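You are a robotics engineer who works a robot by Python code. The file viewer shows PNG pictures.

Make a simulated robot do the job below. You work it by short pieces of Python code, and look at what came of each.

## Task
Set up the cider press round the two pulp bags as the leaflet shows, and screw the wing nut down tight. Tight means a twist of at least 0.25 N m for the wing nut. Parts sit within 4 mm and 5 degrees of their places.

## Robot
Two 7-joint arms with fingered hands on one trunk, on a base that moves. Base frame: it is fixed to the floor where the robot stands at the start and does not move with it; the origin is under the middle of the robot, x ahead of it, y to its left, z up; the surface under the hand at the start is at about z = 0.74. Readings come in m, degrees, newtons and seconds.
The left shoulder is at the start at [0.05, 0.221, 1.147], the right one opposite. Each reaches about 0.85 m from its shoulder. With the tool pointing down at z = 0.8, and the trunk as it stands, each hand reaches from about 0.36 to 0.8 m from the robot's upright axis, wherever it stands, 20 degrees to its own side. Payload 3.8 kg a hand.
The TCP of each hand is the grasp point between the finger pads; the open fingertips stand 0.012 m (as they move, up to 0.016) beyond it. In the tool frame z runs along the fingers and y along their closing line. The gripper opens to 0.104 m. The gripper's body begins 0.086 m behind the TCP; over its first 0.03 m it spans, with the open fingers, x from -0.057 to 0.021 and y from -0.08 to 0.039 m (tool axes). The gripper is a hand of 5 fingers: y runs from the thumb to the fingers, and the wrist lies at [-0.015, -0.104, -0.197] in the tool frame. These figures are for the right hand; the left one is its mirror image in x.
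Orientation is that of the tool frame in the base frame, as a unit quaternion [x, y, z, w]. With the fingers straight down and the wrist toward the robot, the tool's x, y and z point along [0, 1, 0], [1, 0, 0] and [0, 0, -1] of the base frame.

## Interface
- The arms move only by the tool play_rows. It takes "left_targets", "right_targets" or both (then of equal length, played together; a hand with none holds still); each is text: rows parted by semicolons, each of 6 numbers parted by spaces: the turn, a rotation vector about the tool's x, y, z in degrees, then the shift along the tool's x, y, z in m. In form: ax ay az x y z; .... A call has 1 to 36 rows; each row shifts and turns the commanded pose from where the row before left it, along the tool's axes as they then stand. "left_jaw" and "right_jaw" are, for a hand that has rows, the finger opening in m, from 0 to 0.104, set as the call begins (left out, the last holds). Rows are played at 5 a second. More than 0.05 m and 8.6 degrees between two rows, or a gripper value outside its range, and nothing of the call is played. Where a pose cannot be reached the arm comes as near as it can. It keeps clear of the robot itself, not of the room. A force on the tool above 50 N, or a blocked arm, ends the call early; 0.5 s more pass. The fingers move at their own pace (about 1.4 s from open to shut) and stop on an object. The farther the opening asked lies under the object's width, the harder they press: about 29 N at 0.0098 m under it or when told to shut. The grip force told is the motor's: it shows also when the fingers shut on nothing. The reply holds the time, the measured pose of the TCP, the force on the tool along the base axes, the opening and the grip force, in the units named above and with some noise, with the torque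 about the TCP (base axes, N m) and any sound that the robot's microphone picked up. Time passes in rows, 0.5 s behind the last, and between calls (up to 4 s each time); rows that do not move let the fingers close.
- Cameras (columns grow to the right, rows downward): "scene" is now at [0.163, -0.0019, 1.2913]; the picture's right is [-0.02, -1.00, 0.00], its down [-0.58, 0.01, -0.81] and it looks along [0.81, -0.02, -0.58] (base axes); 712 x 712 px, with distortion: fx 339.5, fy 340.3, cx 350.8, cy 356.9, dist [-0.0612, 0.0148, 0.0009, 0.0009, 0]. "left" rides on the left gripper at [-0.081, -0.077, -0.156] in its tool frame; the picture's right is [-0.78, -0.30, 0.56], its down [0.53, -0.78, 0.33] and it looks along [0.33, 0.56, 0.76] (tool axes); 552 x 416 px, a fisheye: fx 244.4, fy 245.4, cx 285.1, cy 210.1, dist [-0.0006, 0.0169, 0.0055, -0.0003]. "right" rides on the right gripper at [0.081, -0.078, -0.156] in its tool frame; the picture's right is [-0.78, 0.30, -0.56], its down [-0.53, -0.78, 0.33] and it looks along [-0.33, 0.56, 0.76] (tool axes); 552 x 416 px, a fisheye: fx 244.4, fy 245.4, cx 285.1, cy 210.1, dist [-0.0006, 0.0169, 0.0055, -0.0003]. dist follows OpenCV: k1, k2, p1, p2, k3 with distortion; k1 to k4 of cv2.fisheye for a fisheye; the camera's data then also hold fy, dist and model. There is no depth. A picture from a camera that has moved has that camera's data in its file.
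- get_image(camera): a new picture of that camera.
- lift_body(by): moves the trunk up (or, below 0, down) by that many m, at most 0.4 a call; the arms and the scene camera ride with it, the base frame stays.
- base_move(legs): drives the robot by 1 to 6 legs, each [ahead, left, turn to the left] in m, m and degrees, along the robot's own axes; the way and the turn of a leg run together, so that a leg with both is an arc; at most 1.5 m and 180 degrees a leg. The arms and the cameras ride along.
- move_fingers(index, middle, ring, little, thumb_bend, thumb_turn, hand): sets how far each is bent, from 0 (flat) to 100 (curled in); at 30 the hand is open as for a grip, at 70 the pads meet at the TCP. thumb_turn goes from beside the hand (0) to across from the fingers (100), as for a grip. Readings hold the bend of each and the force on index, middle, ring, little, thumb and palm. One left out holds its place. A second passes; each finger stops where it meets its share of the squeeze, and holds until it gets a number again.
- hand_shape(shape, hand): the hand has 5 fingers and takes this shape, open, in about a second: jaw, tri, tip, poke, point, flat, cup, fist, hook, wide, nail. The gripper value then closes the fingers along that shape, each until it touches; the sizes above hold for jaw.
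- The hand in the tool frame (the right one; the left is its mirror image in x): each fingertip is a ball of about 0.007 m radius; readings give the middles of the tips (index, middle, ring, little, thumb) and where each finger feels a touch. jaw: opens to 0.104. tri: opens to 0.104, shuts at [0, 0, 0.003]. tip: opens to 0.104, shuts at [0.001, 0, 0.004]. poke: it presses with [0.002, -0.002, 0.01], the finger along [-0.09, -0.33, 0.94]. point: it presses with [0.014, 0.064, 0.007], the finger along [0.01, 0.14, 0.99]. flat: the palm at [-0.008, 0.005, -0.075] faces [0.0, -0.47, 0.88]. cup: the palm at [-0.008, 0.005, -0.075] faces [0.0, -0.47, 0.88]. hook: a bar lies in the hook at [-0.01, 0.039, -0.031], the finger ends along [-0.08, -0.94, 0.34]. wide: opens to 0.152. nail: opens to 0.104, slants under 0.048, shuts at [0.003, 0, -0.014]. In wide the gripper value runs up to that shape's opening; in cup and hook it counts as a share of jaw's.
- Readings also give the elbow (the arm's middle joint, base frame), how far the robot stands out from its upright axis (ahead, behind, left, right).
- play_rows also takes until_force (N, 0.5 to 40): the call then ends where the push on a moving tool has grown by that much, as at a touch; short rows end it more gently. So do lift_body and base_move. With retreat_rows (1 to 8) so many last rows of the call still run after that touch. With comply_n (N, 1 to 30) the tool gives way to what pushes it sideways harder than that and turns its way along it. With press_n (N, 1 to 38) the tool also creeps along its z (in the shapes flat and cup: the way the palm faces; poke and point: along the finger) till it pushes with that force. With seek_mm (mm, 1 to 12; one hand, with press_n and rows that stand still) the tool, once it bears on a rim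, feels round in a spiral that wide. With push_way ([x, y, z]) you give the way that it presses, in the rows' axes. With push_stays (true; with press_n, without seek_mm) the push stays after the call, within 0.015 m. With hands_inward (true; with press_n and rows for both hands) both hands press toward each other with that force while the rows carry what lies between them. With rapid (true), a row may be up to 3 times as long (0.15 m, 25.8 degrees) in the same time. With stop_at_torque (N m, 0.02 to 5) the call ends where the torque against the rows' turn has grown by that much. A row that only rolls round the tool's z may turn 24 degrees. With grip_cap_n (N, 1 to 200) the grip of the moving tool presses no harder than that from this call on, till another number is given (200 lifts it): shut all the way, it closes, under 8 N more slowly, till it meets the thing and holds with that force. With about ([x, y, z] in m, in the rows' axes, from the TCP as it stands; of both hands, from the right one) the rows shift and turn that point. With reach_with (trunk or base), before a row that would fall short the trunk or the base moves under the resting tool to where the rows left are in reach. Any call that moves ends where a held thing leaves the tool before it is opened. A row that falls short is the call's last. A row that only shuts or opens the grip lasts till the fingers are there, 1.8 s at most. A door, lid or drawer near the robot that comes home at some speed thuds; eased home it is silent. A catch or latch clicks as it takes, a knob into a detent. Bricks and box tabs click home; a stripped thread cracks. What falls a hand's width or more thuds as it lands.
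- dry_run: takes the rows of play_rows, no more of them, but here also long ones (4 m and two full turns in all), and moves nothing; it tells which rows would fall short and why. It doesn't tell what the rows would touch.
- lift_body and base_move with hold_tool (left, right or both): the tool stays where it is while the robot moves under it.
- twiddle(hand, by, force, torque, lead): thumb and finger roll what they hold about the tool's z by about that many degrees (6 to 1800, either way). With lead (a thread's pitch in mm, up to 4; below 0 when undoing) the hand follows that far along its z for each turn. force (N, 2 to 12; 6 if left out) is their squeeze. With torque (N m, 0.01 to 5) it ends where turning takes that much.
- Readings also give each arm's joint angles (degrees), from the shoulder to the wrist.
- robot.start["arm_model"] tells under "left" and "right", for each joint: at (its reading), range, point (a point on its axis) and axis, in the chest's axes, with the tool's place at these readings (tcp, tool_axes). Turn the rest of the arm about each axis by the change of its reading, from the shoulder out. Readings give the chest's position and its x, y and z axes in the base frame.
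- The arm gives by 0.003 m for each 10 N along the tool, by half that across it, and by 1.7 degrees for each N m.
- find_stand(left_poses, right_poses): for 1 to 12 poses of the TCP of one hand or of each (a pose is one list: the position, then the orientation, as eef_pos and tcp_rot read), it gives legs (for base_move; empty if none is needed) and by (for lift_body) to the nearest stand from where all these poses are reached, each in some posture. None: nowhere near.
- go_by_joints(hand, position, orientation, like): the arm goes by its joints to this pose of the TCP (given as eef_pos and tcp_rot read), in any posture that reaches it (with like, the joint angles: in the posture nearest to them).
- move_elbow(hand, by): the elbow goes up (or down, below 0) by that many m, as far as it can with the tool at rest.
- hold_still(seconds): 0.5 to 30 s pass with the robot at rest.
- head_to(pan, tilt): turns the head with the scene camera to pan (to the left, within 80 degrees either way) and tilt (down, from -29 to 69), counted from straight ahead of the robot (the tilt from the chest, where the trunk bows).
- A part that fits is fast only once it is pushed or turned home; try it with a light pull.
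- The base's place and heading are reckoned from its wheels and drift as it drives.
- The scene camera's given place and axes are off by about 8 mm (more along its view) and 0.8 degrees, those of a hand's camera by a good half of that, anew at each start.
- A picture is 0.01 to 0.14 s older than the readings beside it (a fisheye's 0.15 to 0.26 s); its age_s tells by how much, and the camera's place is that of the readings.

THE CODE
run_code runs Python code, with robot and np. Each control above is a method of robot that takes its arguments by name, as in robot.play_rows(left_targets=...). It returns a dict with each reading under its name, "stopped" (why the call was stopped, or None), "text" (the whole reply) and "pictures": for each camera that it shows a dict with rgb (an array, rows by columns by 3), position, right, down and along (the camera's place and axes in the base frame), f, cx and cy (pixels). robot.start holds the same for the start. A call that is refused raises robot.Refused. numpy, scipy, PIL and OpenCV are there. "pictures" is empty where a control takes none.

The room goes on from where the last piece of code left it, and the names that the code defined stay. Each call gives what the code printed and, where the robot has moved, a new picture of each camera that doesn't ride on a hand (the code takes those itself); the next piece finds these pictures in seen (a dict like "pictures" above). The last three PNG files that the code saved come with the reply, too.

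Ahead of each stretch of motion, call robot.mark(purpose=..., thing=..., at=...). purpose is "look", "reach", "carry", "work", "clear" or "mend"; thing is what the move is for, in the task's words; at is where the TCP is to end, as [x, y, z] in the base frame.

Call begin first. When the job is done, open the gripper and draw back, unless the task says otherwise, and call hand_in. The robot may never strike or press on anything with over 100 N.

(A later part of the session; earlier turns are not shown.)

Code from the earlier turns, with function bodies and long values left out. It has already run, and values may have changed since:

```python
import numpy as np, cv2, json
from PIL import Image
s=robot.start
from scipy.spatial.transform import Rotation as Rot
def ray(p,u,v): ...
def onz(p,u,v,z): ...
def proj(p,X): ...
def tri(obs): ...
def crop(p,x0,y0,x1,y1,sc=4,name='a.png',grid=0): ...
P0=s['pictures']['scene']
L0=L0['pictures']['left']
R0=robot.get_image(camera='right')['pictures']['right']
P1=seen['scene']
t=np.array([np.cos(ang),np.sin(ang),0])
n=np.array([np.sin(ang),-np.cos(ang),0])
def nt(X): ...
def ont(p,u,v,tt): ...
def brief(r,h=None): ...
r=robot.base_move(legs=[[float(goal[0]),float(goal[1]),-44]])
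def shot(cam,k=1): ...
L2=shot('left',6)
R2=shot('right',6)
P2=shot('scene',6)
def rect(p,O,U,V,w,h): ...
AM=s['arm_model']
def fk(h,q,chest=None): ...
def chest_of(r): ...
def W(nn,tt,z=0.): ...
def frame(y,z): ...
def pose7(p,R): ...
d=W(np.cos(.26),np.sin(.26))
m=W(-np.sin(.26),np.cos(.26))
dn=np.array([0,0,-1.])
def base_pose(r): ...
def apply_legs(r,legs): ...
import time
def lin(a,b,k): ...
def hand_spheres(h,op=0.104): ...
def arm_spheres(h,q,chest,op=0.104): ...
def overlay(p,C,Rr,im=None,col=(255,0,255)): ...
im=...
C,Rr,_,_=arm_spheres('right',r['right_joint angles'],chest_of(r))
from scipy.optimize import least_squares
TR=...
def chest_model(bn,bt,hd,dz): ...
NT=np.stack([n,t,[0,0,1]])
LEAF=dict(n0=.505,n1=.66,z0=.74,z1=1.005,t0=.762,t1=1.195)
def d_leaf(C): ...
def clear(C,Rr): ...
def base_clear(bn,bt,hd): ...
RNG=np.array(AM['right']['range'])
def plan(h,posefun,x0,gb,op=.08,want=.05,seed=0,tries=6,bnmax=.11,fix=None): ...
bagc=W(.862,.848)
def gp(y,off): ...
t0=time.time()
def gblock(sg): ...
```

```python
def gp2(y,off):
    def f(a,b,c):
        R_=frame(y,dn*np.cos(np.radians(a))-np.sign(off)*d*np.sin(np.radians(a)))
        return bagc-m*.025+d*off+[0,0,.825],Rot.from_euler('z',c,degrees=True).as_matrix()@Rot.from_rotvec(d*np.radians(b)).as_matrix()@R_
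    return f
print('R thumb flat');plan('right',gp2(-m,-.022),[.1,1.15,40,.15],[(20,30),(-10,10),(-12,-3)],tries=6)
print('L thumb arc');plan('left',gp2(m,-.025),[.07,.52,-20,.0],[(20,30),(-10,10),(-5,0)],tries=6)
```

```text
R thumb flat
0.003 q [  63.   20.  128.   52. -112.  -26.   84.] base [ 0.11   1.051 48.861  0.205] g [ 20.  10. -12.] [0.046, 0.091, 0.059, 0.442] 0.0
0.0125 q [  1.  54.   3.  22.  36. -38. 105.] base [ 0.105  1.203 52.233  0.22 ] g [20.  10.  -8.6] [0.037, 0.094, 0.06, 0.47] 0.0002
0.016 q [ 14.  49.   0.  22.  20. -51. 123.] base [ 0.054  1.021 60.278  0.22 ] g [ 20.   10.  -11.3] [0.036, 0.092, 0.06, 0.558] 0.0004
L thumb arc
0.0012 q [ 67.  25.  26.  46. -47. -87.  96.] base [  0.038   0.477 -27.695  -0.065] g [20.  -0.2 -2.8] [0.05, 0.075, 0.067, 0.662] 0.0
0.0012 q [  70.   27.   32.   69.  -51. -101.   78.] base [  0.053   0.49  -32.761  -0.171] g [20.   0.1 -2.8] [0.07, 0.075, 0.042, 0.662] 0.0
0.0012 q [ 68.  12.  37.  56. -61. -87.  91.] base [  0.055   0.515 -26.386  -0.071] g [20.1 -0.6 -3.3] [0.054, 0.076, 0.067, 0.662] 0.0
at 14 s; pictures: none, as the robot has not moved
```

```python
from scipy.spatial.transform import Slerp
last=r
def upd(x):
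    global last
    last=x; return x
def cur(h,x=None):
    x=last if x is None else x
    return np.array(x[h+'_eef_pos']),Rot.from_quat(x[h+'_tcp_rot']).as_matrix()
def leg_to(p,h,p2,h2):
    tu=h2-h; N=100; hh=np.radians(h+tu*(np.arange(N)+.5)/N)
    c,s_=np.cos(hh).mean(),np.sin(hh).mean()
    a,l=np.linalg.solve([[c,-s_],[s_,c]],(p2-p)[:2]); return [float(a),float(l),float(tu)]
def legs_for(stands,x=None):
    p,h=base_pose(last if x is None else x); L=[]
    for bn,bt,hd in stands:
        L.append(leg_to(p,h,W(bn,bt),hd-44)); p,h=W(bn,bt),hd-44
    return L
def base_clear(bn,bt,hd):
    out=[]
    for ln,lt in ((.32,.777),(.31,.24),(.32,2.12)):
        c,s_=np.cos(np.radians(hd)),np.sin(np.radians(hd)); dx=(ln-bn)*c+(lt-bt)*s_; dy=-(ln-bn)*s_+(lt-bt)*c
        out.append(np.hypot(max(abs(dx)-.13,0),max(abs(dy)-.13,0))-.135-.03)
    return np.array(out)
def check_legs(L):
    for i in range(len(L)):
        for u in (0,.2,.4,.6,.8,1):
            p,h=apply_legs(last,L[:i]+[[x*u for x in L[i]]]); q=nt(p); print(i,u,q[:2],round(h+44,1),base_clear(q[0],q[1],h+44))
L=legs_for([(0.02,0.505,0),(0.03,0.49,-30)]);print(L);check_legs(L)
def ik(h,p,R_,q0,chest,qref=None,wr=1e-4):
    qref=np.array(q0 if qref is None else qref,float)
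    def f(q):
        T,RT,_,_=fk(h,q,chest); return np.r_[(T-p)*100,Rot.from_matrix(RT@R_.T).as_rotvec()*30,(q-qref)*wr*10]
    o=least_squares(f,np.clip(q0,RNG[:,0]+2.1,RNG[:,1]-2.1),bounds=(RNG[:,0]+2,RNG[:,1]-2),x_scale=30,max_nfev=50)
    return o.x,float(np.linalg.norm(o.fun[:6]))/100
for dz in (0.0,-.05,-.1,-.15):
  for tilt in (30,40):
    p,R_=gp2(m,-.027)(tilt,0,-8); ch=chest_model(.03,.49,-30,dz)
    q,e=ik('left',p,R_,[67,25,26,46,-47,-87,96],ch); C,Rr,_,_=arm_spheres('left',q,ch,.08); print(dz,tilt,q.round(),round(e,4),[round(float(c.min()),3) for c in clear(C,Rr)])
```

```text
[[-0.06212487803938928, -0.07418081645122877, -17.0], [0.013697461336723244, -0.012037721620976442, -30.0]]
0 0 [0.0703 0.5872] 17.0 [-0.0007  0.1072  1.2151]
0 0.2 [0.0622 0.5697] 13.6 [0.0047 0.0859 1.2378]
0 0.4 [0.0531 0.5526] 10.2 [0.0128 0.0681 1.2607]
0 0.6 [0.043  0.5361] 6.8 [0.0246 0.0547 1.2837]
0 0.8 [0.032  0.5202] 3.4 [0.0394 0.0466 1.3067]
0 1 [0.02  0.505] 0.0 [0.0565 0.0443 1.3297]
1 0 [0.02  0.505] 0.0 [0.0565 0.0443 1.3297]
1 0.2 [0.0226 0.5025] -6.0 [0.0566 0.0442 1.3448]
1 0.4 [0.0249 0.4996] -12.0 [0.0614 0.0479 1.3513]
1 0.6 [0.027  0.4966] -18.0 [0.0705 0.0551 1.3424]
1 0.8 [0.0287 0.4934] -24.0 [0.0835 0.0651 1.3332]
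1 1 [0.03 0.49] -30.0 [0.0985 0.0725 1.3261]
0.0 30 [ 51.  22.  30.  52. -45. -73. 103.] 0.0 [0.041, 0.116, 0.063, 0.657]
0.0 40 [ 43.  19.  31.  61. -45. -67. 110.] 0.0 [0.028, 0.128, 0.059, 0.656]
-0.05 30 [ 53.  22.  30.  62. -43. -80.  96.] 0.0 [0.044, 0.116, 0.063, 0.657]
-0.05 40 [ 46.  19.  32.  71. -43. -73. 102.] 0.0 [0.026, 0.128, 0.059, 0.656]
-0.1 30 [ 57.  22.  30.  69. -43. -86.  90.] 0.0 [0.041, 0.116, 0.063, 0.657]
-0.1 40 [ 50.  19.  32.  77. -42. -79.  96.] 0.0 [0.024, 0.128, 0.045, 0.656]
-0.15 30 [ 62.  24.  29.  73. -42. -91.  85.] 0.0 [0.039, 0.116, 0.035, 0.657]
-0.15 40 [ 55.  21.  31.  82. -41. -85.  90.] 0.0 [0.023, 0.128, 0.005, 0.656]
at 14 s; pictures: none, as the robot has not moved
```

```python
def fl(x): return [round(float(v),4) for v in x]
robot.mark(purpose='reach',thing='pulp bag',at=fl(bagc-m*.025-d*.027+[0,0,.825]))
L=legs_for([(0.02,0.505,0),(0.03,0.48,-30)])
r=upd(robot.base_move(legs=L))
r=upd(robot.head_to(pan=35,tilt=35))
def brief(r,h=None):
    print('t',r['time_s'],'stopped',r['stopped'],'base',nt(base_pose(r)[0])[:2],base_pose(r)[1]+44,'chest',r['chest position'])
    for hh in (['left','right'] if h is None else [h]):
        print(hh,'nt',nt(np.array(r[hh+'_eef_pos'])),'F',r[hh+'_contact_force'],'M',r[hh+'_moment'],'w',r[hh+'_gripper_width'],'g',r[hh+'_grip_force'],r[hh+'_finger forces'],'q',r[hh+'_joint angles'])
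    for k in r:
        if k not in s and k not in ('taken','stops so far'): print('  *',k,r[k])
brief(r)
L3=shot('left',3);P3=shot('scene',2);r3=r
Image.fromarray(L3['rgb']).resize((1104,832),Image.LANCZOS).save('a.png')
```

```text
t 18.1 stopped None base [0.0358 0.4773] -30.200000000000003 chest [0.3532, 0.3405, 1.2734]
left nt [0.6225 0.4258 1.0932] F [0.1, 0.3, -1.2] M [0.03, 0.01, 0.02] w 0.1038 g 0.1 [0.1, 0.0, 0.0, 0.0, 0.1, 0.0] q [36.8, 21.5, -6.6, 107.8, 21.6, -102.1, 12.7]
right nt [ 0.4111 -0.0085  1.0702] F [1.2, 0.4, 0.6] M [-0.01, 0.02, -0.01] w 0.1038 g 0.0 [0.1, 0.1, 0.1, 0.0, 0.0, 0.0] q [39.3, 19.3, -10.6, 99.4, 19.2, -95.8, 13.0]
at 18 s; pictures: scene, a.png
```

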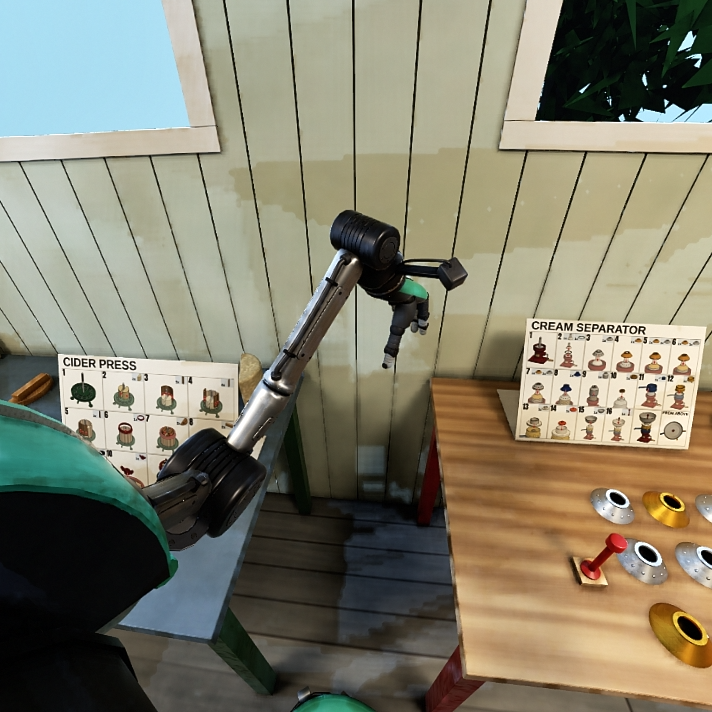

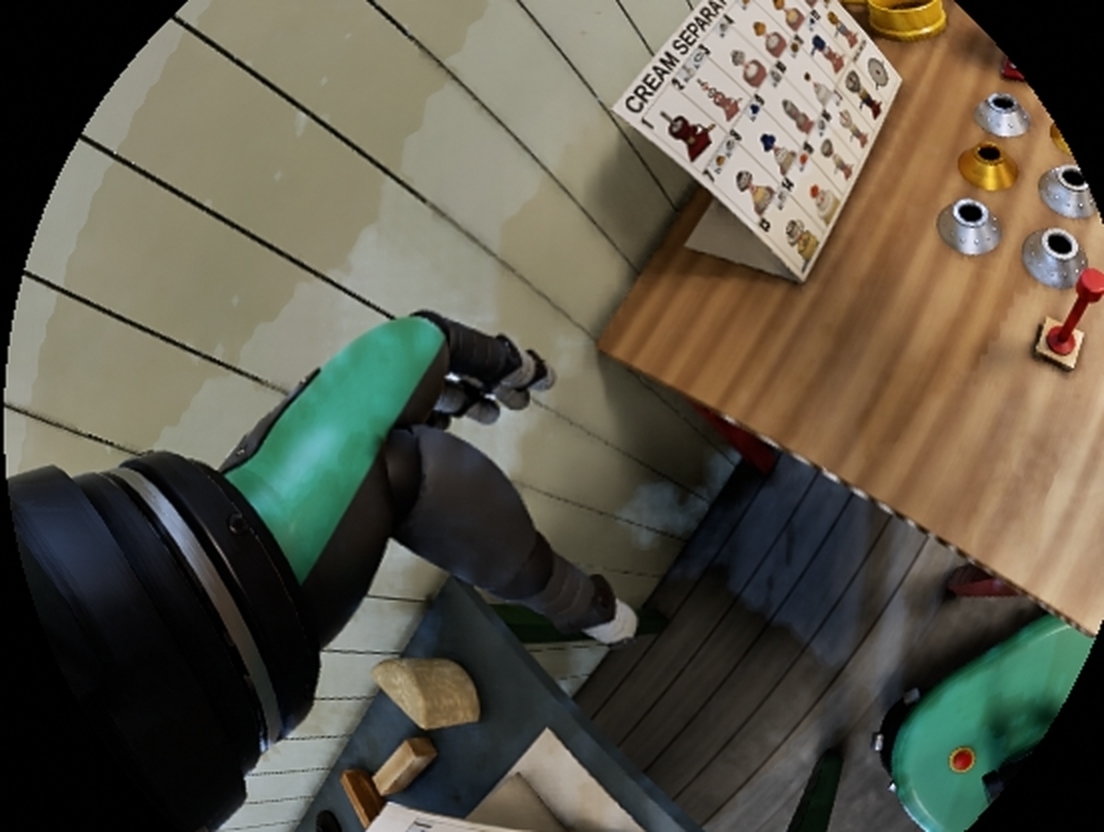

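```python
def tips_world(x,h):
    p,R_=cur(h,x); return np.array(x[h+'_fingertips'])@R_.T+p
def show_tips(p,x,h,box,sc):
    x0,y0,x1,y1=box
    c=np.ascontiguousarray(cv2.resize(p['rgb'][y0:y1,x0:x1],None,fx=sc,fy=sc,interpolation=cv2.INTER_CUBIC))
    c=(255*(c/255.)**0.7).astype(np.uint8)
    for X in tips_world(x,h):
        v=X-p['position'];v/=np.linalg.norm(v);a=np.cross(v,[.3,.5,.8]);a/=np.linalg.norm(a);b=np.cross(v,a)
        th=np.linspace(0,6.283,40); uv=proj(p,X+.007*(np.outer(np.cos(th),a)+np.outer(np.sin(th),b)))
        cv2.polylines(c,[((uv-[x0,y0]+.5)*sc*16).astype(np.int32)],True,(255,0,255),1,cv2.LINE_AA,4)
        print(h,proj(p,X)[0].round(1),end=' ')
    print()
    return c
r2=[x for x in [last]][0]
a=show_tips(L3,r3,'left',(210,160,290,220),10);b=show_tips(L3,r3,'left',(270,280,350,340),10)
R3=shot('right',3)
c=show_tips(R3,r3,'right',(280,165,360,225),10);e=show_tips(R3,r3,'right',(225,295,305,355),10)
Image.fromarray(np.vstack([np.hstack([a,b]),np.hstack([c,e])])).save('a.png')
a=show_tips(P3,r3,'left',(370,305,440,380),8);b=show_tips(P0,s,'left',(120,360,190,435),8);c=show_tips(P0,s,'right',(455,350,525,425),8)
Image.fromarray(np.hstack([a,b,c])).save('b.png')
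```

```text
left [275.2 195.4] left [261.5 205.7] left [244.8 214. ] left [220.7 218.1] left [315.3 326.8] 
left [275.2 195.4] left [261.5 205.7] left [244.8 214. ] left [220.7 218.1] left [315.3 326.8] 
right [296.3 198.6] right [310.3 207.8] right [325.9 216.6] right [350.8 220.3] right [257.8 329.4] 
right [296.3 198.6] right [310.3 207.8] right [325.9 216.6] right [350.8 220.3] right [257.8 329.4] 
left [429.4 329.4] left [420.6 326.9] left [412.  322.1] left [405.1 311.4] left [394.3 361.3] 
left [192.  364.8] left [181.7 365.1] left [170.  363.1] left [156.6 354.4] left [155.4 418.3] 
right [474.4 362.4] right [483.8 362. ] right [494.  360.2] right [505.8 351.7] right [503.8 409.2]
at 18 s; pictures: a.png, b.png
```

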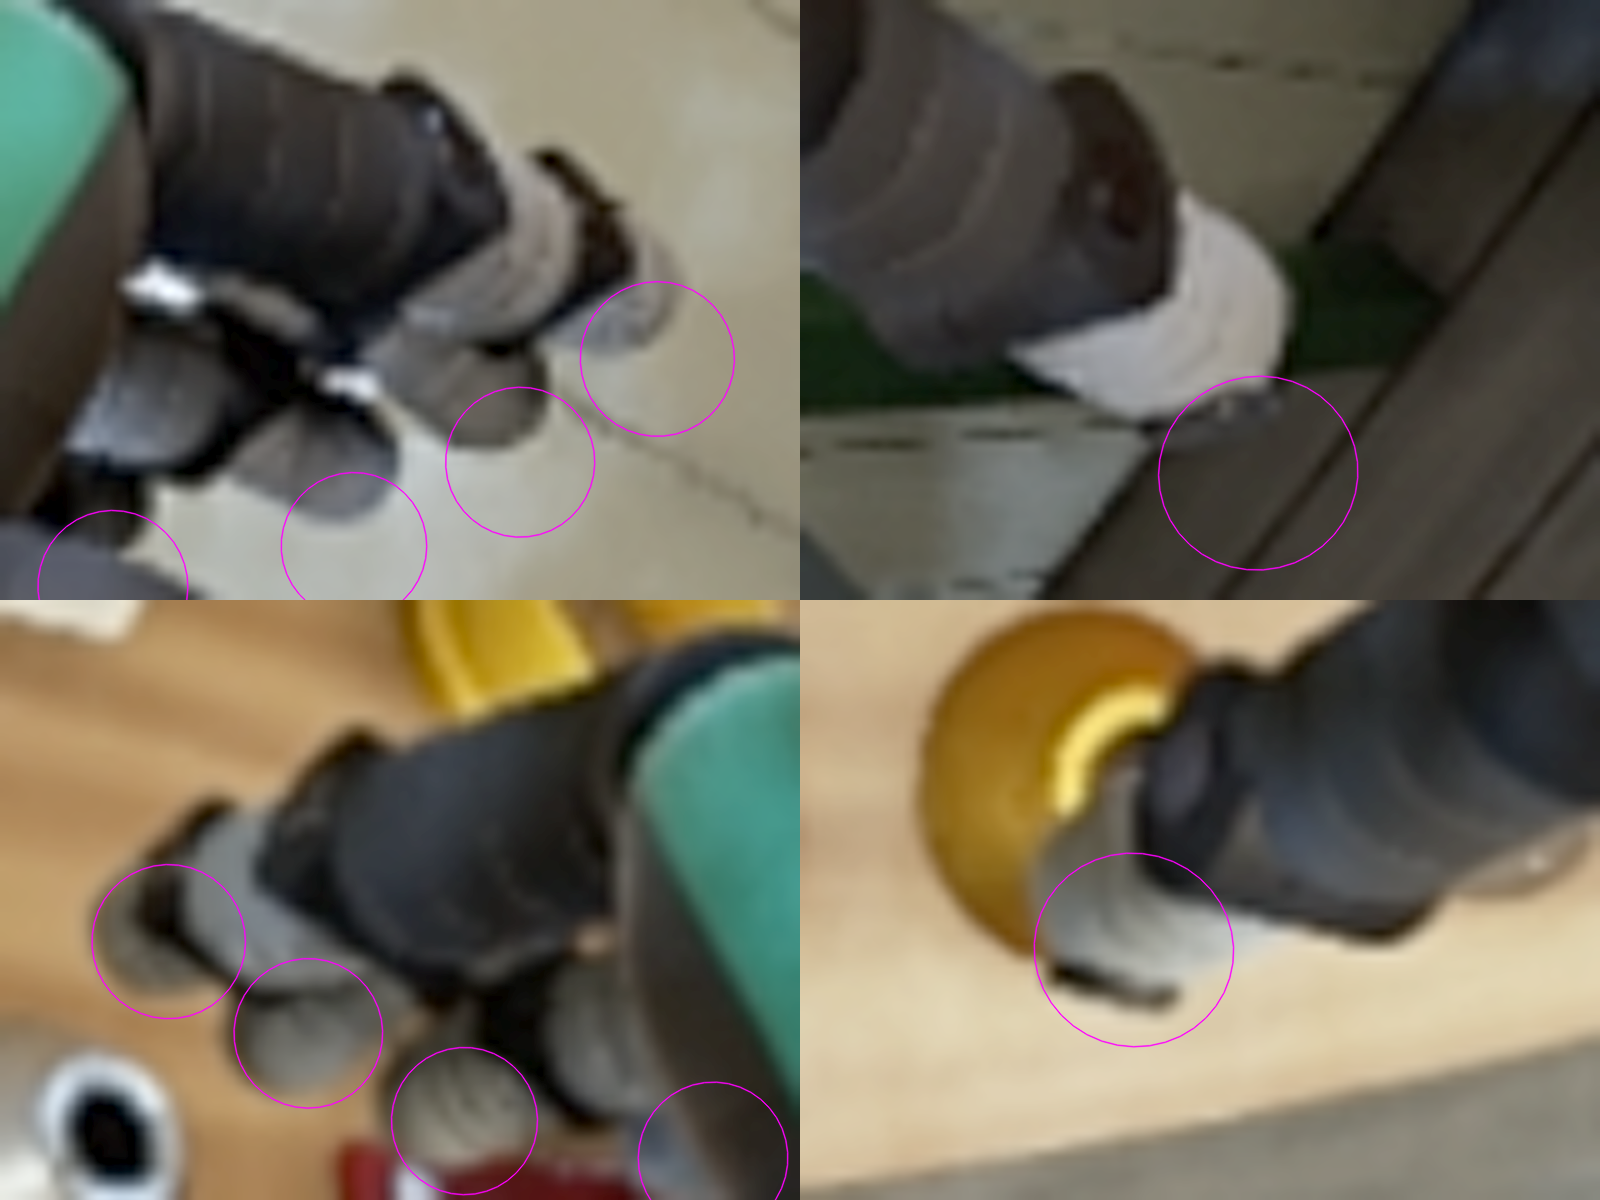

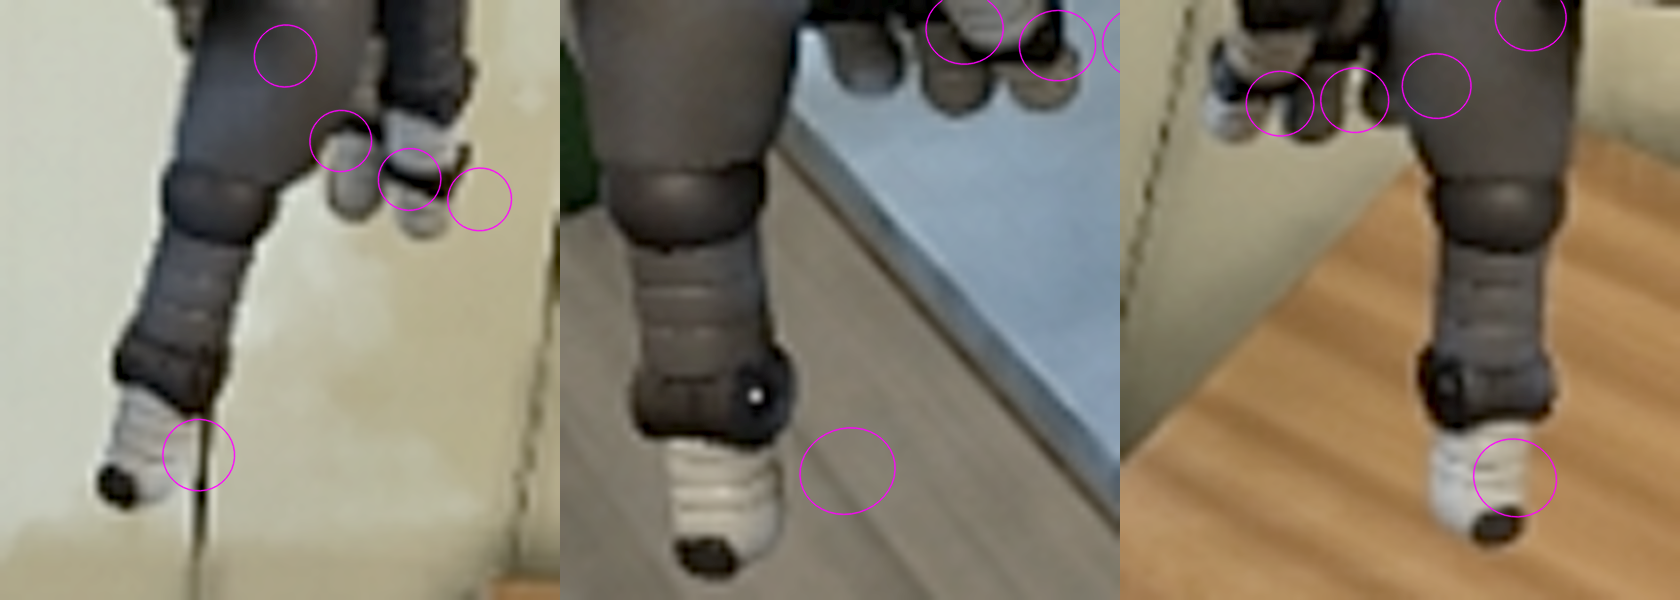

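```python
from scipy.sparse import lil_matrix
IM={}  # name -> (picture, camera, stand)
for nm,p,c,st in [('P0',P0,'scene',0),('P1',P1,'scene',0),('L0',L0,'left',0),('R0',R0,'right',0),('P2',P2,'scene',1),('L2',L2,'left',1),('R2',R2,'right',1),('P3',P3,'scene',2),('L3',L3,'left',2),('R3',R3,'right',2)]: IM[nm]=(p,c,st)
STP={0:np.zeros(3),1:np.array([.4585,.3736,0]),2:base_pose(r3)[0]}
CAL={c:np.zeros(6) for c in ('scene','left','right')}; SD={k:np.zeros(3) for k in STP}
def fix(p,c,cal=None,sd=None,st=None):
    cal=CAL[c] if cal is None else cal
    Rc=np.stack([p['right'],p['down'],p['along']],1); u_,_,vt=np.linalg.svd(Rc); Rc=u_@vt
    pos=p['position']+Rc@cal[:3]; Rc=Rc@Rot.from_rotvec(cal[3:]).as_matrix()
    if sd is not None:
        Rz=Rot.from_rotvec([0,0,sd[2]]).as_matrix(); pos=Rz@(pos-STP[st])+STP[st]+[sd[0],sd[1],0]; Rc=Rz@Rc
    q=dict(p); q.update(position=pos,right=Rc[:,0],down=Rc[:,1],along=Rc[:,2]); return q
def G(nm): p,c,st=IM[nm]; return fix(p,c,None,SD[st],st)
TIP=[] # (image, world point (own stand frame), u, v, sigma)
def addtips(nm,x,h,dct,sg=.7):
    T=tips_world(x,h)
    for i,(u,v) in dct.items(): TIP.append((nm,T[i],u,v,sg*(1.6 if i==4 else 1)))
addtips('L3',r3,'left',{0:(269.8,187.3),1:(257,197),2:(242.2,204.4),4:(309,312.5)},1)
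addtips('R3',r3,'right',{0:(296,196.5),1:(309.3,206.2),2:(324.6,213.9),4:(257.1,324.7)},1)
addtips('P3',r3,'left',{0:(421.75,330.6),1:(413.6,328.4),4:(386.6,363.3)})
addtips('P0',s,'left',{0:(179.8,369),1:(168.9,369.5),2:(157.6,367),4:(140.4,425.5)})
addtips('P0',s,'right',{0:(469.3,363),1:(478.3,363),4:(499.3,412.4)})
PTS={} # name -> dict(obs=[(im,u,v,sigma)], z=None, X=)
def addpt(name,obs,z=None,sg=1.):
    e=PTS.setdefault(name,dict(obs=[],z=z))
    e['obs']=[o for o in e['obs'] if o[0] not in [a[0] for a in obs]]+[(a,u,v,sg) for a,u,v in obs]
    if len(e['obs'])>1: e['X']=tri([(G(a),u,v) for a,u,v,_ in e['obs']])[0]
    else: e['X']=onz(G(obs[0][0]),obs[0][1],obs[0][2],.74)
ZT=[.74]; REF=[0]
def ba(verbose=True):
    names=[k for k in PTS if len(PTS[k]['obs'])>1]; sts=list(STP); cams=list(CAL)
    x0=np.r_[np.concatenate([CAL[c] for c in cams]),np.concatenate([SD[k] for k in sts]),ZT[0],np.concatenate([PTS[k]['X'] for k in names])]
    o0=18+3*len(sts)+1
    by={}
    for i,k in enumerate(names):
        for a,u,v,sg in PTS[k]['obs']: by.setdefault(a,[]).append((i,u,v,sg))
    by={a:np.array(v) for a,v in by.items()}
    zi=[i for i,k in enumerate(names) if PTS[k]['z']=='T']
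    tb={}
    for a,T,u,v,sg in TIP: tb.setdefault(a,[]).append(np.r_[T,u,v,sg])
    tb={a:np.array(v) for a,v in tb.items()}
    def f(x,sp=False):
        X=x[o0:].reshape(-1,3);out=[];dep=[]
        for a,B in by.items():
            p,c,st=IM[a];ci=cams.index(c)*6;si=18+3*sts.index(st)
            q=fix(p,c,x[ci:ci+6],x[si:si+3],st); out.append(((proj(q,X[B[:,0].astype(int)])-B[:,1:3])/B[:,3:4]).ravel())
            if sp:
                for i in B[:,0].astype(int): dep+=[list(range(ci,ci+6))+list(range(si,si+3))+list(range(o0+3*i,o0+3*i+3))]*2
        for a,B in tb.items():
            p,c,st=IM[a];ci=cams.index(c)*6
            out.append(((proj(fix(p,c,x[ci:ci+6]),B[:,:3])-B[:,3:5])/B[:,5:6]).ravel())
            if sp: dep+=[list(range(ci,ci+6))]*(2*len(B))
        out.append((X[zi,2]-x[o0-1])/.001)
        pr=np.r_[[.008,.008,.015,.014,.014,.014],[.005,.005,.008,.008,.008,.008]*2,np.concatenate([[1e-5]*3 if k==REF[0] else [.02,.02,.02] for k in sts]),.01]
        out.append((x[:o0]-np.r_[np.zeros(o0-1),.74])/pr)
        if sp: return dep+[[o0+3*i+2,o0-1] for i in zi]+[[i] for i in range(o0)]
        return np.concatenate(out)
    dep=f(x0,True);S=lil_matrix((len(dep),len(x0)))
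    for i,dd in enumerate(dep): S[i,dd]=1
    from scipy.optimize._numdiff import approx_derivative,group_columns
    S=S.tocsr();gr=group_columns(S);x=x0.copy()
    for it in range(12):
        e=f(x);J=approx_derivative(f,x,method='2-point',abs_step=1e-6,sparsity=(S,gr)).toarray()
        w=1/np.sqrt(1+(e/2)**2);w[-o0:]=1
        H=(J*w[:,None]).T@(J*w[:,None]);dx=np.linalg.solve(H+1e-3*np.eye(len(x)),-(J*w[:,None]).T@(e*w));x+=dx
        if np.abs(dx[:o0]).max()<2e-5:break
    sig=np.sqrt(np.diag(np.linalg.inv(H)))
    for j,c in enumerate(cams): CAL[c]=x[6*j:6*j+6]
    for j,k in enumerate(sts): SD[k]=x[18+3*j:21+3*j]
    ZT[0]=x[o0-1]
    for i,k in enumerate(names): PTS[k]['X']=x[o0+3*i:o0+3*i+3]
    if verbose:
        for j,c in enumerate(cams): print(c,(CAL[c][:3]*1e3).round(1),np.degrees(CAL[c][3:]).round(2),'+-',(sig[6*j:6*j+3]*1e3).round(1),np.degrees(sig[6*j+3:6*j+6]).round(2))
        print('table z',round(ZT[0],4),round(sig[o0-1],4),{k:(SD[k]*[1e3,1e3,57.3]).round(1).tolist() for k in sts[-5:]})
        print({a:(len(B),round(float(np.median(np.linalg.norm(proj(G(a),[PTS[names[int(i)]]['X'] for i in B[:,0]])-B[:,1:3],axis=1))),2)) for a,B in by.items()})
        print('tips',[round(float(np.linalg.norm(proj(fix(IM[a][0],IM[a][1]),T)[0]-[u,v])),1) for a,T,u,v,_ in TIP])
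addpt('bnear',[('P0',195.5,422),('P1',577,424),('P2',303,660),('P3',213,640)],'T',1.5)
addpt('bright',[('P0',387,315),('P2',395,380),('R2',227.5,149),('L3',225.5,287.5),('L2',427,80)],'T',1.5)
addpt('wfar',[('P2',536,410),('P3',431,379),('L3',299,171)],None,1.5)
addpt('wnear',[('P0',317,552),('P3',467,677)],None,1.5)
addpt('ltr',[('P2',352,373),('L2',470,89),('P0',304,258),('R2',106.7,120.5),('P3',237.5,364)],None,1.5)
addpt('lbr',[('P2',331,517),('L2',486,247),('P0',270,368),('R2',55,253)],'T',1.5)
addpt('lbl',[('P2',164,462),('P0',195,317),('L2',297,286.5)],'T',1.5)
addpt('ltl',[('P0',219,229),('P3',59,354),('R2',58,39)],None,1.5)
addpt('cbl',[('P0',543,442),('P3',515,441),('L3',401,140)],None,1.5)
addpt('ctl',[('P3',527,318),('L3',307,53),('P2',685,365)],None,1.5)
addpt('cbr',[('P3',689,449),('L3',451,39)],None,1.5)
addpt('sptop',[('P0',136.5,209),('P1',622,191.5),('P2',12,328)],None,1.5)
ba()
for k in PTS: print(k,nt(PTS[k]['X']))
```

```text
scene [ 5.9 -3.4 10.8] [0.04 0.74 0.49] +- [2.7 2.3 0.9] [0.23 0.24 0.09]
left [ 4.2  7.8 -5.7] [-0.17  0.1   0.19] +- [1.2 1.3 2. ] [0.29 0.28 0.21]
right [ 0.6  2.1 -3.9] [ 0.03 -0.03 -0.13] +- [1.4 1.5 2. ] [0.36 0.32 0.28]
table z 0.7332 0.0045 {0: [-0.0, 0.0, -0.0], 1: [1.9, -5.0, 1.0], 2: [4.5, -6.1, 1.3]}
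{'P0': (9, 0.76), 'P1': (2, 2.51), 'P2': (8, 0.63), 'P3': (8, 0.53), 'R2': (4, 0.34), 'L3': (5, 0.7), 'L2': (4, 1.15)}
tips [0.9, 0.3, 1.4, 0.6, 0.4, 0.5, 0.6, 0.4, 0.9, 0.5, 0.4, 0.2, 0.4, 0.4, 0.9, 1.0, 0.4, 1.3]
bnear [0.2899 0.7281 0.7332]
bright [0.9881 0.7244 0.733 ]
wfar [1.0141 0.3077 0.7009]
wnear [0.2832 0.324  0.7257]
ltr [0.6743 0.7635 0.9976]
lbr [0.5228 0.7629 0.7333]
lbl [0.5248 1.192  0.7332]
ltl [0.689  1.1947 0.9935]
cbl [0.7532 0.1261 0.7328]
ctl [0.8801 0.1369 1.0115]
cbr [ 0.7454 -0.2987  0.7366]
sptop [0.5463 1.5021 1.0404]
at 18 s; pictures: none, as the robot has not moved
```

```python
def gray(a): 
    g=np.log(a.astype(np.float32).mean(2)+12); return g
def match_plane(tag,O,U,V,ims,res=.001,half=18,sr=14,nf=60,thr=.8,z=None,mask=None,sg=.4):
    w=int(np.linalg.norm(U)/res);h=int(np.linalg.norm(V)/res)
    Rr={a:gray(rect(G(a),O,U,V,w,h)) for a in ims}
    Rr={a:cv2.GaussianBlur(g,(0,0),1.5) for a,g in Rr.items()}
    ref=Rr[ims[0]];mk=np.zeros((h,w),np.uint8);b=half+1;mk[b:-b,b:-b]=255
    if mask is not None: mk&=mask(w,h)
    cs=cv2.goodFeaturesToTrack(ref,nf,.02,half,mask=mk,blockSize=half)
    cnt={a:0 for a in ims}
    for j,(x,y) in enumerate(cs[:,0].astype(int)):
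        tp=ref[y-half:y+half+1,x-half:x+half+1];ob=[(ims[0],x,y)]
        for a in ims[1:]:
            g=cv2.copyMakeBorder(Rr[a],sr,sr,sr,sr,cv2.BORDER_REPLICATE)
            M=cv2.matchTemplate(g[y-half:y+half+1+2*sr,x-half:x+half+1+2*sr],tp,cv2.TM_CCOEFF_NORMED)
            iy,ix=np.unravel_index(M.argmax(),M.shape)
            if M.max()>thr and 0<ix<2*sr and 0<iy<2*sr:
                dx=.5*(M[iy,ix-1]-M[iy,ix+1])/(M[iy,ix-1]-2*M[iy,ix]+M[iy,ix+1]);dy=.5*(M[iy-1,ix]-M[iy+1,ix])/(M[iy-1,ix]-2*M[iy,ix]+M[iy+1,ix])
                ob.append((a,x+ix-sr+dx,y+iy-sr+dy));cnt[a]+=1
        if len(ob)>1:
            addpt(f'{tag}{j}',[(a,*proj(G(a),O+U*xx/(w-1)+V*yy/(h-1))[0]) for a,xx,yy in ob],z,sg)
            PTS[f'{tag}{j}']['X']=O+U*x/(w-1)+V*y/(h-1)
    print(tag,cnt)
X=lambda k:PTS[k]['X']
match_plane('la',X('ltl'),X('ltr')-X('ltl'),X('lbr')-X('ltr'),['P2','L2','P0','L0','P3','R2'],half=22,nf=45)
match_plane('lc',X('ctl'),X('cbr')-X('cbl'),X('cbl')-X('ctl'),['P3','L3','P0','R3','R0','P2'],half=22,nf=45)
ba()
for k in list(PTS)[:12]: print(k,nt(PTS[k]['X']))
crop(L3,160,310,260,416,10,'a.png',10)
```

```text
la {'P2': 0, 'L2': 42, 'P0': 45, 'L0': 45, 'P3': 28, 'R2': 22}
lc {'P3': 0, 'L3': 38, 'P0': 7, 'R3': 45, 'R0': 9, 'P2': 5}
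scene [ 6.3 -0.1 10.4] [0.38 0.7  0.23] +- [1.  0.7 0.5] [0.06 0.08 0.03]
left [  6.8   6.9 -10.2] [-0.3  -0.15  0.15] +- [0.7 0.6 1. ] [0.09 0.09 0.05]
right [ 0.5  1.6 -9.1] [ 0.26 -0.03 -0.24] +- [0.7 0.5 1. ] [0.06 0.1  0.06]
table z 0.7422 0.0028 {0: [0.0, 0.0, -0.0], 1: [-6.7, -5.7, 0.7], 2: [-3.2, -6.4, 1.2]}
{'P0': (61, 0.08), 'P1': (2, 3.74), 'P2': (58, 0.12), 'P3': (81, 0.1), 'R2': (26, 0.14), 'L3': (43, 0.14), 'L2': (46, 0.11), 'L0': (45, 0.15), 'R3': (45, 0.08), 'R0': (9, 0.09)}
tips [0.8, 1.0, 2.3, 3.7, 2.1, 1.3, 2.2, 2.0, 1.1, 0.3, 0.4, 1.1, 1.3, 0.7, 2.2, 1.5, 0.9, 1.2]
bnear [0.2852 0.7166 0.7423]
bright [0.9761 0.7141 0.7421]
wfar [0.9875 0.3051 0.7239]
wnear [0.2788 0.3188 0.7389]
ltr [0.665  0.7532 1.0037]
lbr [0.5162 0.7525 0.7424]
lbl [0.5188 1.1756 0.7422]
ltl [0.6712 1.1715 1.0024]
cbl [0.7384 0.1267 0.7494]
ctl [0.8551 0.1402 1.0251]
cbr [ 0.7344 -0.2946  0.7482]
sptop [0.5296 1.4588 1.0532]
at 18 s; pictures: a.png
```

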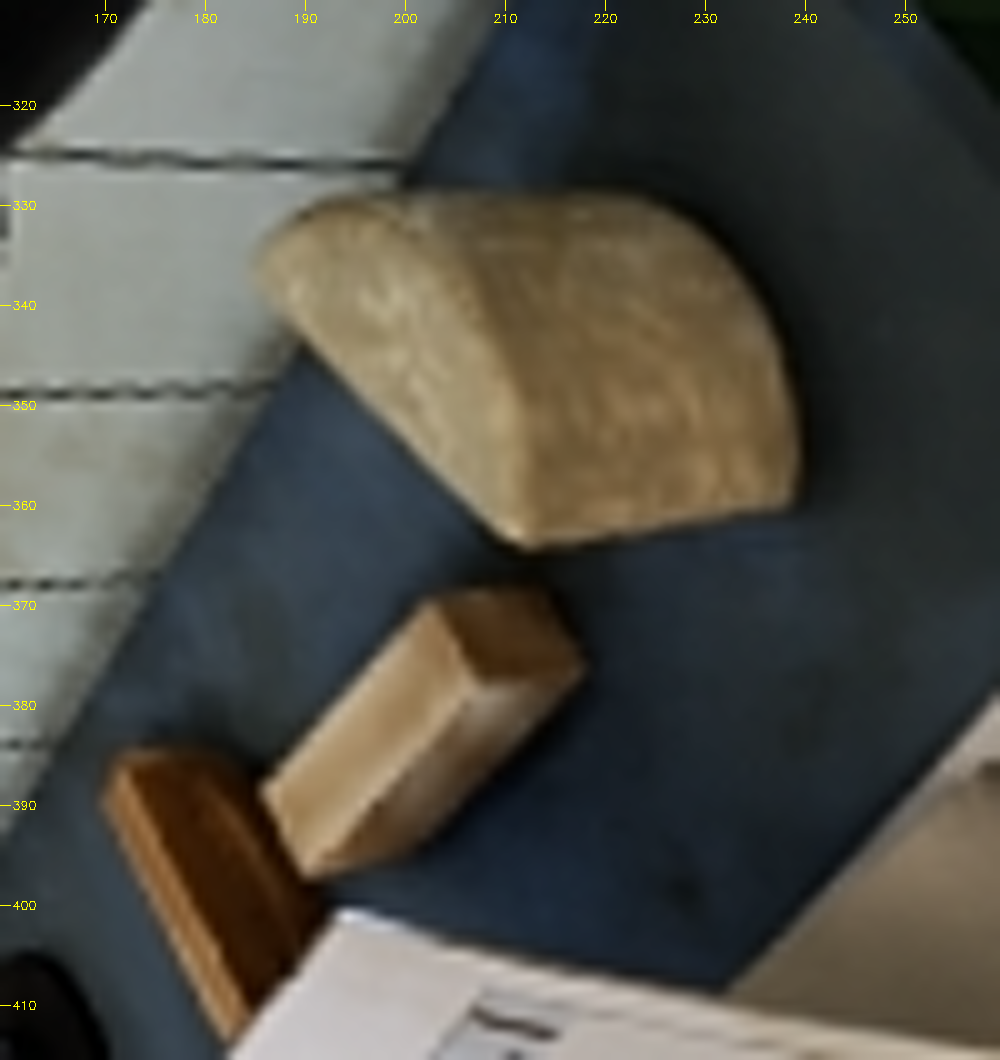

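```python
from scipy.optimize._numdiff import approx_derivative,group_columns
import scipy.sparse as sps, scipy.sparse.linalg as spl
CAL={c:np.r_[CAL[c][:6],0,0,0] for c in CAL}; IN={}
def fix(p,c,cal=None,sd=None,st=None,nz=None):
    cal=CAL[c] if cal is None else cal
    if nz is not None: cal=cal+np.r_[nz,0,0,0]
    Rc=np.stack([p['right'],p['down'],p['along']],1); u_,_,vt=np.linalg.svd(Rc); Rc=u_@vt
    pos=p['position']+Rc@cal[:3]; Rc=Rc@Rot.from_rotvec(cal[3:6]).as_matrix()
    if sd is not None:
        Rz=Rot.from_rotvec([0,0,sd[2]]).as_matrix(); pos=Rz@(pos-STP[st])+STP[st]+[sd[0],sd[1],0]; Rc=Rz@Rc
    q=dict(p); q.update(position=pos,right=Rc[:,0],down=Rc[:,1],along=Rc[:,2],f=p['f']*(1+cal[6]),fy=p['fy']*(1+cal[6]),cx=p['cx']+cal[7]*300,cy=p['cy']+cal[8]*300); return q
def G(nm): p,c,st=IM[nm]; return fix(p,c,None,SD[st],st,IN.get(nm))
def ba(verbose=True,fpri=.004,cpri=.004,last_n=12):
    names=[k for k in PTS if len(PTS[k]['obs'])>1]; sts=list(STP); cams=list(CAL)
    by={}
    for i,k in enumerate(names):
        for a,u,v,sg in PTS[k]['obs']: by.setdefault(a,[]).append((i,u,v,sg))
    by={a:np.array(v) for a,v in by.items()}; ims=list(by)
    oS=27;oI=oS+3*len(sts);oZ=oI+6*len(ims);o0=oZ+1
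    x0=np.r_[np.concatenate([CAL[c] for c in cams]),np.concatenate([SD[k] for k in sts]),np.concatenate([IN.get(a,np.zeros(6)) for a in ims]),ZT[0],np.concatenate([PTS[k]['X'] for k in names])]
    zi=[i for i,k in enumerate(names) if PTS[k]['z']=='T']
    tb={}
    for a,T,u,v,sg in TIP: tb.setdefault(a,[]).append(np.r_[T,u,v,sg])
    tb={a:np.array(v) for a,v in tb.items()}
    pr=np.r_[[.008,.008,.015,.014,.014,.014,fpri,cpri,cpri],[.005,.005,.008,.008,.008,.008,fpri,cpri,cpri]*2,np.concatenate([[1e-5]*3 if k==REF[0] else [.02,.02,.02] for k in sts]),([.0004]*3+[.001]*3)*len(ims),.005]
    def f(x,sp=False):
        X=x[o0:].reshape(-1,3);out=[];dep=[]
        for j,(a,B) in enumerate(by.items()):
            p,c,st=IM[a];ci=cams.index(c)*9;si=oS+3*sts.index(st);ii=oI+6*j
            q=fix(p,c,x[ci:ci+9],x[si:si+3],st,x[ii:ii+6]); out.append(((proj(q,X[B[:,0].astype(int)])-B[:,1:3])/B[:,3:4]).ravel())
            if sp:
                for i in B[:,0].astype(int): dep+=[list(range(ci,ci+9))+list(range(si,si+3))+list(range(ii,ii+6))+list(range(o0+3*i,o0+3*i+3))]*2
        for a,B in tb.items():
            p,c,st=IM[a];ci=cams.index(c)*9
            out.append(((proj(fix(p,c,x[ci:ci+9]),B[:,:3])-B[:,3:5])/B[:,5:6]).ravel())
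            if sp: dep+=[list(range(ci,ci+9))]*(2*len(B))
        out.append((X[zi,2]-x[oZ])/.001)
        out.append((x[:o0]-np.r_[np.zeros(o0-1),.74])/pr)
        if sp: return dep+[[o0+3*i+2,oZ] for i in zi]+[[i] for i in range(o0)]
        return np.concatenate(out)
    dep=f(x0,True);S=sps.csr_matrix((np.ones(sum(map(len,dep))),np.concatenate(dep),np.r_[0,np.cumsum([len(a) for a in dep])]),shape=(len(dep),len(x0)))
    gr=group_columns(S);x=x0.copy()
    for it in range(12):
        e=f(x);J=approx_derivative(f,x,method='2-point',abs_step=1e-6,sparsity=(S,gr))
        w=1/np.sqrt(1+(e/2)**2);w[-o0:]=1;Jw=sps.diags(w)@J
        H=(Jw.T@Jw+sps.eye(len(x))*1.).tocsc();lu=spl.splu(H);dx=lu.solve(-Jw.T@(e*w));x+=dx
        if np.abs(dx[:o0]).max()<2e-5:break
    sig=np.sqrt(np.diag(lu.solve(np.eye(len(x))[:,:27])))
    for j,c in enumerate(cams): CAL[c]=x[9*j:9*j+9].copy()
    for j,k in enumerate(sts): SD[k]=x[oS+3*j:oS+3+3*j].copy()
    for j,a in enumerate(ims): IN[a]=x[oI+6*j:oI+6*j+6].copy()
    ZT[0]=x[oZ]
    for i,k in enumerate(names): PTS[k]['X']=x[o0+3*i:o0+3*i+3].copy()
    if verbose:
        sc=np.array([1e3]*3+[57.3]*3+[100,300,300])
        for j,c in enumerate(cams): print(c,(CAL[c]*sc).round(2),'+-',(sig[9*j:9*j+9]*sc).round(1))
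        print('cost',round(float(((e*w)**2).sum()),1),'table z',round(ZT[0],4),{k:(SD[k]*[1e3,1e3,57.3]).round(1).tolist() for k in sts[-5:]})
        print({a:(len(B),round(float(np.median(np.linalg.norm(proj(G(a),[PTS[names[int(i)]]['X'] for i in B[:,0]])-B[:,1:3],axis=1))),2)) for a,B in list(by.items())[-last_n:]})
        print('tips',[round(float(np.linalg.norm(proj(fix(IM[a][0],IM[a][1]),T)[0]-[u,v])),1) for a,T,u,v,_ in TIP])
addpt('ltr',[('L3',193.5,400.5)])
addpt('bag_nt',[('L3',212,363.5),('R2',145,118),('P0',321.5,293)])
addpt('bag_ft',[('L3',185.5,336),('R2',184,87.5),('L2',375,86.5)])
addpt('bag_nb',[('L3',238.5,359.5),('R2',140.5,146.5),('P0',322.5,321)],'T')
addpt('blk_a',[('L3',207,377.3),('R2',125.5,98)]);addpt('blk_b',[('L3',202.5,370),('R2',138,94.5)]);addpt('blk_c',[('L3',185.7,389),('R2',119.5,62)]);addpt('blk_d',[('L3',190.5,397),('R2',107,65)]);addpt('blk_ab',[('L3',218,376.5),('R2',125,110.3)],'T')
ba(fpri=1e-5,cpri=1e-5);print([nt(X(k)) for k in ('ltr','bag_nt')])
ba()
for k in PTS:
    if not k[2].isdigit(): print(k,nt(X(k)))
```

```text
scene [ 4.46 -0.3  10.62  0.35  0.88  0.45  0.   -0.   -0.  ] +- [1.2 1.  0.7 0.1 0.1 0.1 0.  0.  0. ]
left [ 5.17  7.84 -8.06 -0.1  -0.07  0.41 -0.   -0.   -0.  ] +- [0.7 0.7 1.2 0.1 0.1 0.1 0.  0.  0. ]
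right [ 0.52  2.06 -6.79  0.16 -0.04 -0.05 -0.   -0.    0.  ] +- [0.7 0.7 1.3 0.1 0.1 0.1 0.  0.  0. ]
cost 95.6 table z 0.7391 {0: [0.0, 0.0, -0.0], 1: [-3.0, -6.1, 0.7], 2: [-2.3, -6.1, 1.2]}
{'P0': (63, 0.08), 'P1': (2, 2.72), 'P2': (58, 0.09), 'P3': (81, 0.07), 'R2': (34, 0.15), 'L3': (52, 0.1), 'L2': (47, 0.06), 'L0': (45, 0.12), 'R3': (45, 0.07), 'R0': (9, 0.07)}
tips [0.4, 0.6, 1.7, 0.9, 1.0, 0.2, 1.1, 1.7, 0.9, 0.3, 0.5, 0.5, 0.6, 0.4, 1.4, 1.1, 0.5, 1.5]
[array([0.6696, 0.7559, 1.0014]), array([0.7985, 0.8394, 0.8368])]
scene [ 4.08 -0.61 10.58  0.37  0.88  0.44 -0.01 -0.24 -0.3 ] +- [1.6 1.2 1.9 0.1 0.1 0.1 0.3 0.8 0.8]
left [ 5.01  7.68 -7.17 -0.05 -0.13  0.4  -0.2  -0.42 -0.29] +- [0.7 0.7 1.6 0.2 0.2 0.1 0.2 0.8 0.8]
right [ 0.39  1.99 -6.8   0.11 -0.11 -0.06 -0.04 -0.38  0.06] +- [0.8 0.7 1.7 0.2 0.2 0.1 0.3 0.9 0.9]
cost 94.1 table z 0.7395 {0: [0.0, 0.0, -0.0], 1: [-3.2, -6.4, 0.7], 2: [-2.2, -6.4, 1.2]}
{'P0': (63, 0.08), 'P1': (2, 2.67), 'P2': (58, 0.09), 'P3': (81, 0.07), 'R2': (34, 0.16), 'L3': (52, 0.09), 'L2': (47, 0.07), 'L0': (45, 0.11), 'R3': (45, 0.08), 'R0': (9, 0.09)}
tips [0.4, 0.6, 1.8, 0.7, 0.9, 0.2, 1.0, 1.8, 0.8, 0.3, 0.5, 0.5, 0.7, 0.3, 1.4, 1.2, 0.5, 1.5]
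bnear [0.2875 0.7205 0.7395]
bright [0.9809 0.7147 0.7393]
wfar [0.9927 0.3039 0.7189]
wnear [0.2793 0.3209 0.7354]
ltr [0.6696 0.7556 1.0014]
lbr [0.5197 0.7555 0.7396]
lbl [0.5242 1.1802 0.7395]
ltl [0.6789 1.1778 0.9996]
cbl [0.7414 0.1253 0.7438]
ctl [0.8619 0.1366 1.0203]
cbr [ 0.7331 -0.2954  0.7459]
sptop [0.5385 1.4692 1.0498]
bag_nt [0.7982 0.8387 0.8371]
bag_ft [0.9187 0.8683 0.8417]
bag_nb [0.7971 0.8376 0.7395]
blk_a [0.8236 0.9549 0.7753]
blk_b [0.8486 0.9434 0.7844]
blk_c [0.8643 1.0746 0.7811]
blk_d [0.8391 1.094  0.7668]
blk_ab [0.8194 0.9488 0.7395]
at 18 s; pictures: none, as the robot has not moved
```

```python
REF[0]=2
_ba=ba
def ba(verbose=True,**k): _ba(verbose,fpri=1e-5,cpri=1e-5,**k)
ba(False)
for k in ('ltr','lbr','ltl','bag_nt','bag_ft','bag_nb','bright'): print(k,nt(X(k)))
LEAF.update(n0=nt(X('lbr'))[0],n1=nt(X('ltr'))[0],t0=nt(X('ltr'))[1],t1=nt(X('ltl'))[1],z1=1.003)
def bag_lines(c,ang,Rb=.0635,g=.012,z0=.74,H=.1):
    # c: circle centre, ang: direction (deg, nt frame) from the centre to the arc's middle
    a0=np.arccos(g/Rb);th=np.radians(ang)+np.linspace(-a0,a0,25)
    ring=np.array([c[:3]*[1,1,0]+Rb*(np.cos(x)*n+np.sin(x)*t) for x in np.r_[th,th[0]]])
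    return [ring+[0,0,z0],ring+[0,0,z0+H],np.array([ring[0]+[0,0,z0],ring[0]+[0,0,z0+H]]),np.array([ring[-2]+[0,0,z0],ring[-2]+[0,0,z0+H]])]
def draw(p,lines,box,sc,gam=.8,grid=0,cols=None):
    x0,y0,x1,y1=box
    c=np.ascontiguousarray(cv2.resize(p['rgb'][y0:y1,x0:x1],None,fx=sc,fy=sc,interpolation=cv2.INTER_CUBIC))
    c=(255*(c/255.)**gam).astype(np.uint8)
    for i,l in enumerate(lines):
        l=np.array(l)
        if len(l)==2: l=np.array(lin(l[0],l[1],8))
        uv=proj(p,l); col=(255,0,255) if cols is None else cols[i]
        if len(l)==1: cv2.drawMarker(c,tuple(int(a) for a in (uv[0]-[x0,y0]+.5)*sc),col,cv2.MARKER_CROSS,10,1)
        else: cv2.polylines(c,[np.clip((uv-[x0,y0]+.5)*sc*16-8,-1e6,1e6).astype(np.int32)],False,col,1,cv2.LINE_AA,4)
    if grid:
        for x in range((x0//grid+1)*grid,x1,grid):
            X_=int((x-x0+.5)*sc); cv2.line(c,(X_,0),(X_,10),(255,255,0),1); cv2.putText(c,str(x),(X_-12,22),0,.4,(255,255,0),1)
        for y in range((y0//grid+1)*grid,y1,grid):
            Y=int((y-y0+.5)*sc); cv2.line(c,(0,Y),(10,Y),(255,255,0),1); cv2.putText(c,str(y),(12,Y+4),0,.4,(255,255,0),1)
    return c
def save(name,*ims):
    H=max(i.shape[0] for i in ims); Image.fromarray(np.hstack([np.pad(i,((0,H-i.shape[0]),(0,4),(0,0))) for i in ims])).save(name)
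a_,b_=X('bag_nt'),X('bag_ft'); d=(b_-a_)*[1,1,0];d/=np.linalg.norm(d); m=np.cross([0,0,1],d); bagc=(a_+b_)/2*[1,1,0]
bang=np.degrees(np.arctan2(-m@t,-m@n));print(bang,nt(bagc))
Ls=bag_lines(bagc+m*.014,bang,.0645,.013)
save('a.png',draw(G('L3'),Ls,(175,315,255,385),9),draw(G('R2'),Ls,(125,80,205,160),8))
for dz in (.12,.06,0):
  for tilt,b in ((30,0),(30,6),(30,-6)):
    p,R_=gp2(m,-.027)(tilt,b,-8); ch=chest_model(*nt(base_pose(last)[0])[:2],-30.2,dz)
    q,e=ik('left',p,R_,[67,25,26,46,-47,-87,96],ch); C,Rr,_,_=arm_spheres('left',q,ch,.08); cl=clear(C,Rr); print(dz,tilt,b,q.round(),round(e,4),[round(float(c.min()),3) for c in cl],cl[0].argmin())
```

```text
ltr [0.6729 0.7485 1.0014]
lbr [0.5232 0.7518 0.7393]
ltl [0.6913 1.1708 0.9995]
bag_nt [0.8035 0.8292 0.8368]
bag_ft [0.9249 0.8564 0.8413]
bag_nb [0.8025 0.828  0.7392]
bright [0.9838 0.7014 0.739 ]
-77.39073095602261 [0.8642 0.8428 0.    ]
0.12 30 0 [ 54.  29.  21.  11. -51. -50. 127.] 0.0168 [0.021, 0.136, 0.069, 0.655] 13
0.12 30 6 [ 54.  27.  22.  11. -60. -52. 131.] 0.0217 [0.033, 0.139, 0.076, 0.655] 15
0.12 30 -6 [ 55.  30.  22.  11. -44. -48. 123.] 0.0131 [0.01, 0.134, 0.063, 0.654] 13
0.06 30 0 [ 49.  24.  29.  38. -46. -63. 110.] 0.0 [0.025, 0.118, 0.063, 0.66] 12
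0.06 30 6 [ 49.  25.  24.  34. -50. -63. 115.] 0.0 [0.038, 0.116, 0.068, 0.662] 12
0.06 30 -6 [ 48.  24.  33.  40. -41. -62. 106.] 0.0 [0.011, 0.12, 0.058, 0.658] 12
0 30 0 [ 48.  22.  32.  56. -42. -72.  99.] 0.0 [0.026, 0.118, 0.063, 0.66] 15
0 30 6 [ 47.  22.  28.  55. -47. -72. 102.] 0.0 [0.037, 0.116, 0.068, 0.662] 15
0 30 -6 [ 49.  22.  36.  57. -38. -72.  96.] 0.0 [0.013, 0.12, 0.058, 0.658] 12
at 18 s; pictures: a.png
```

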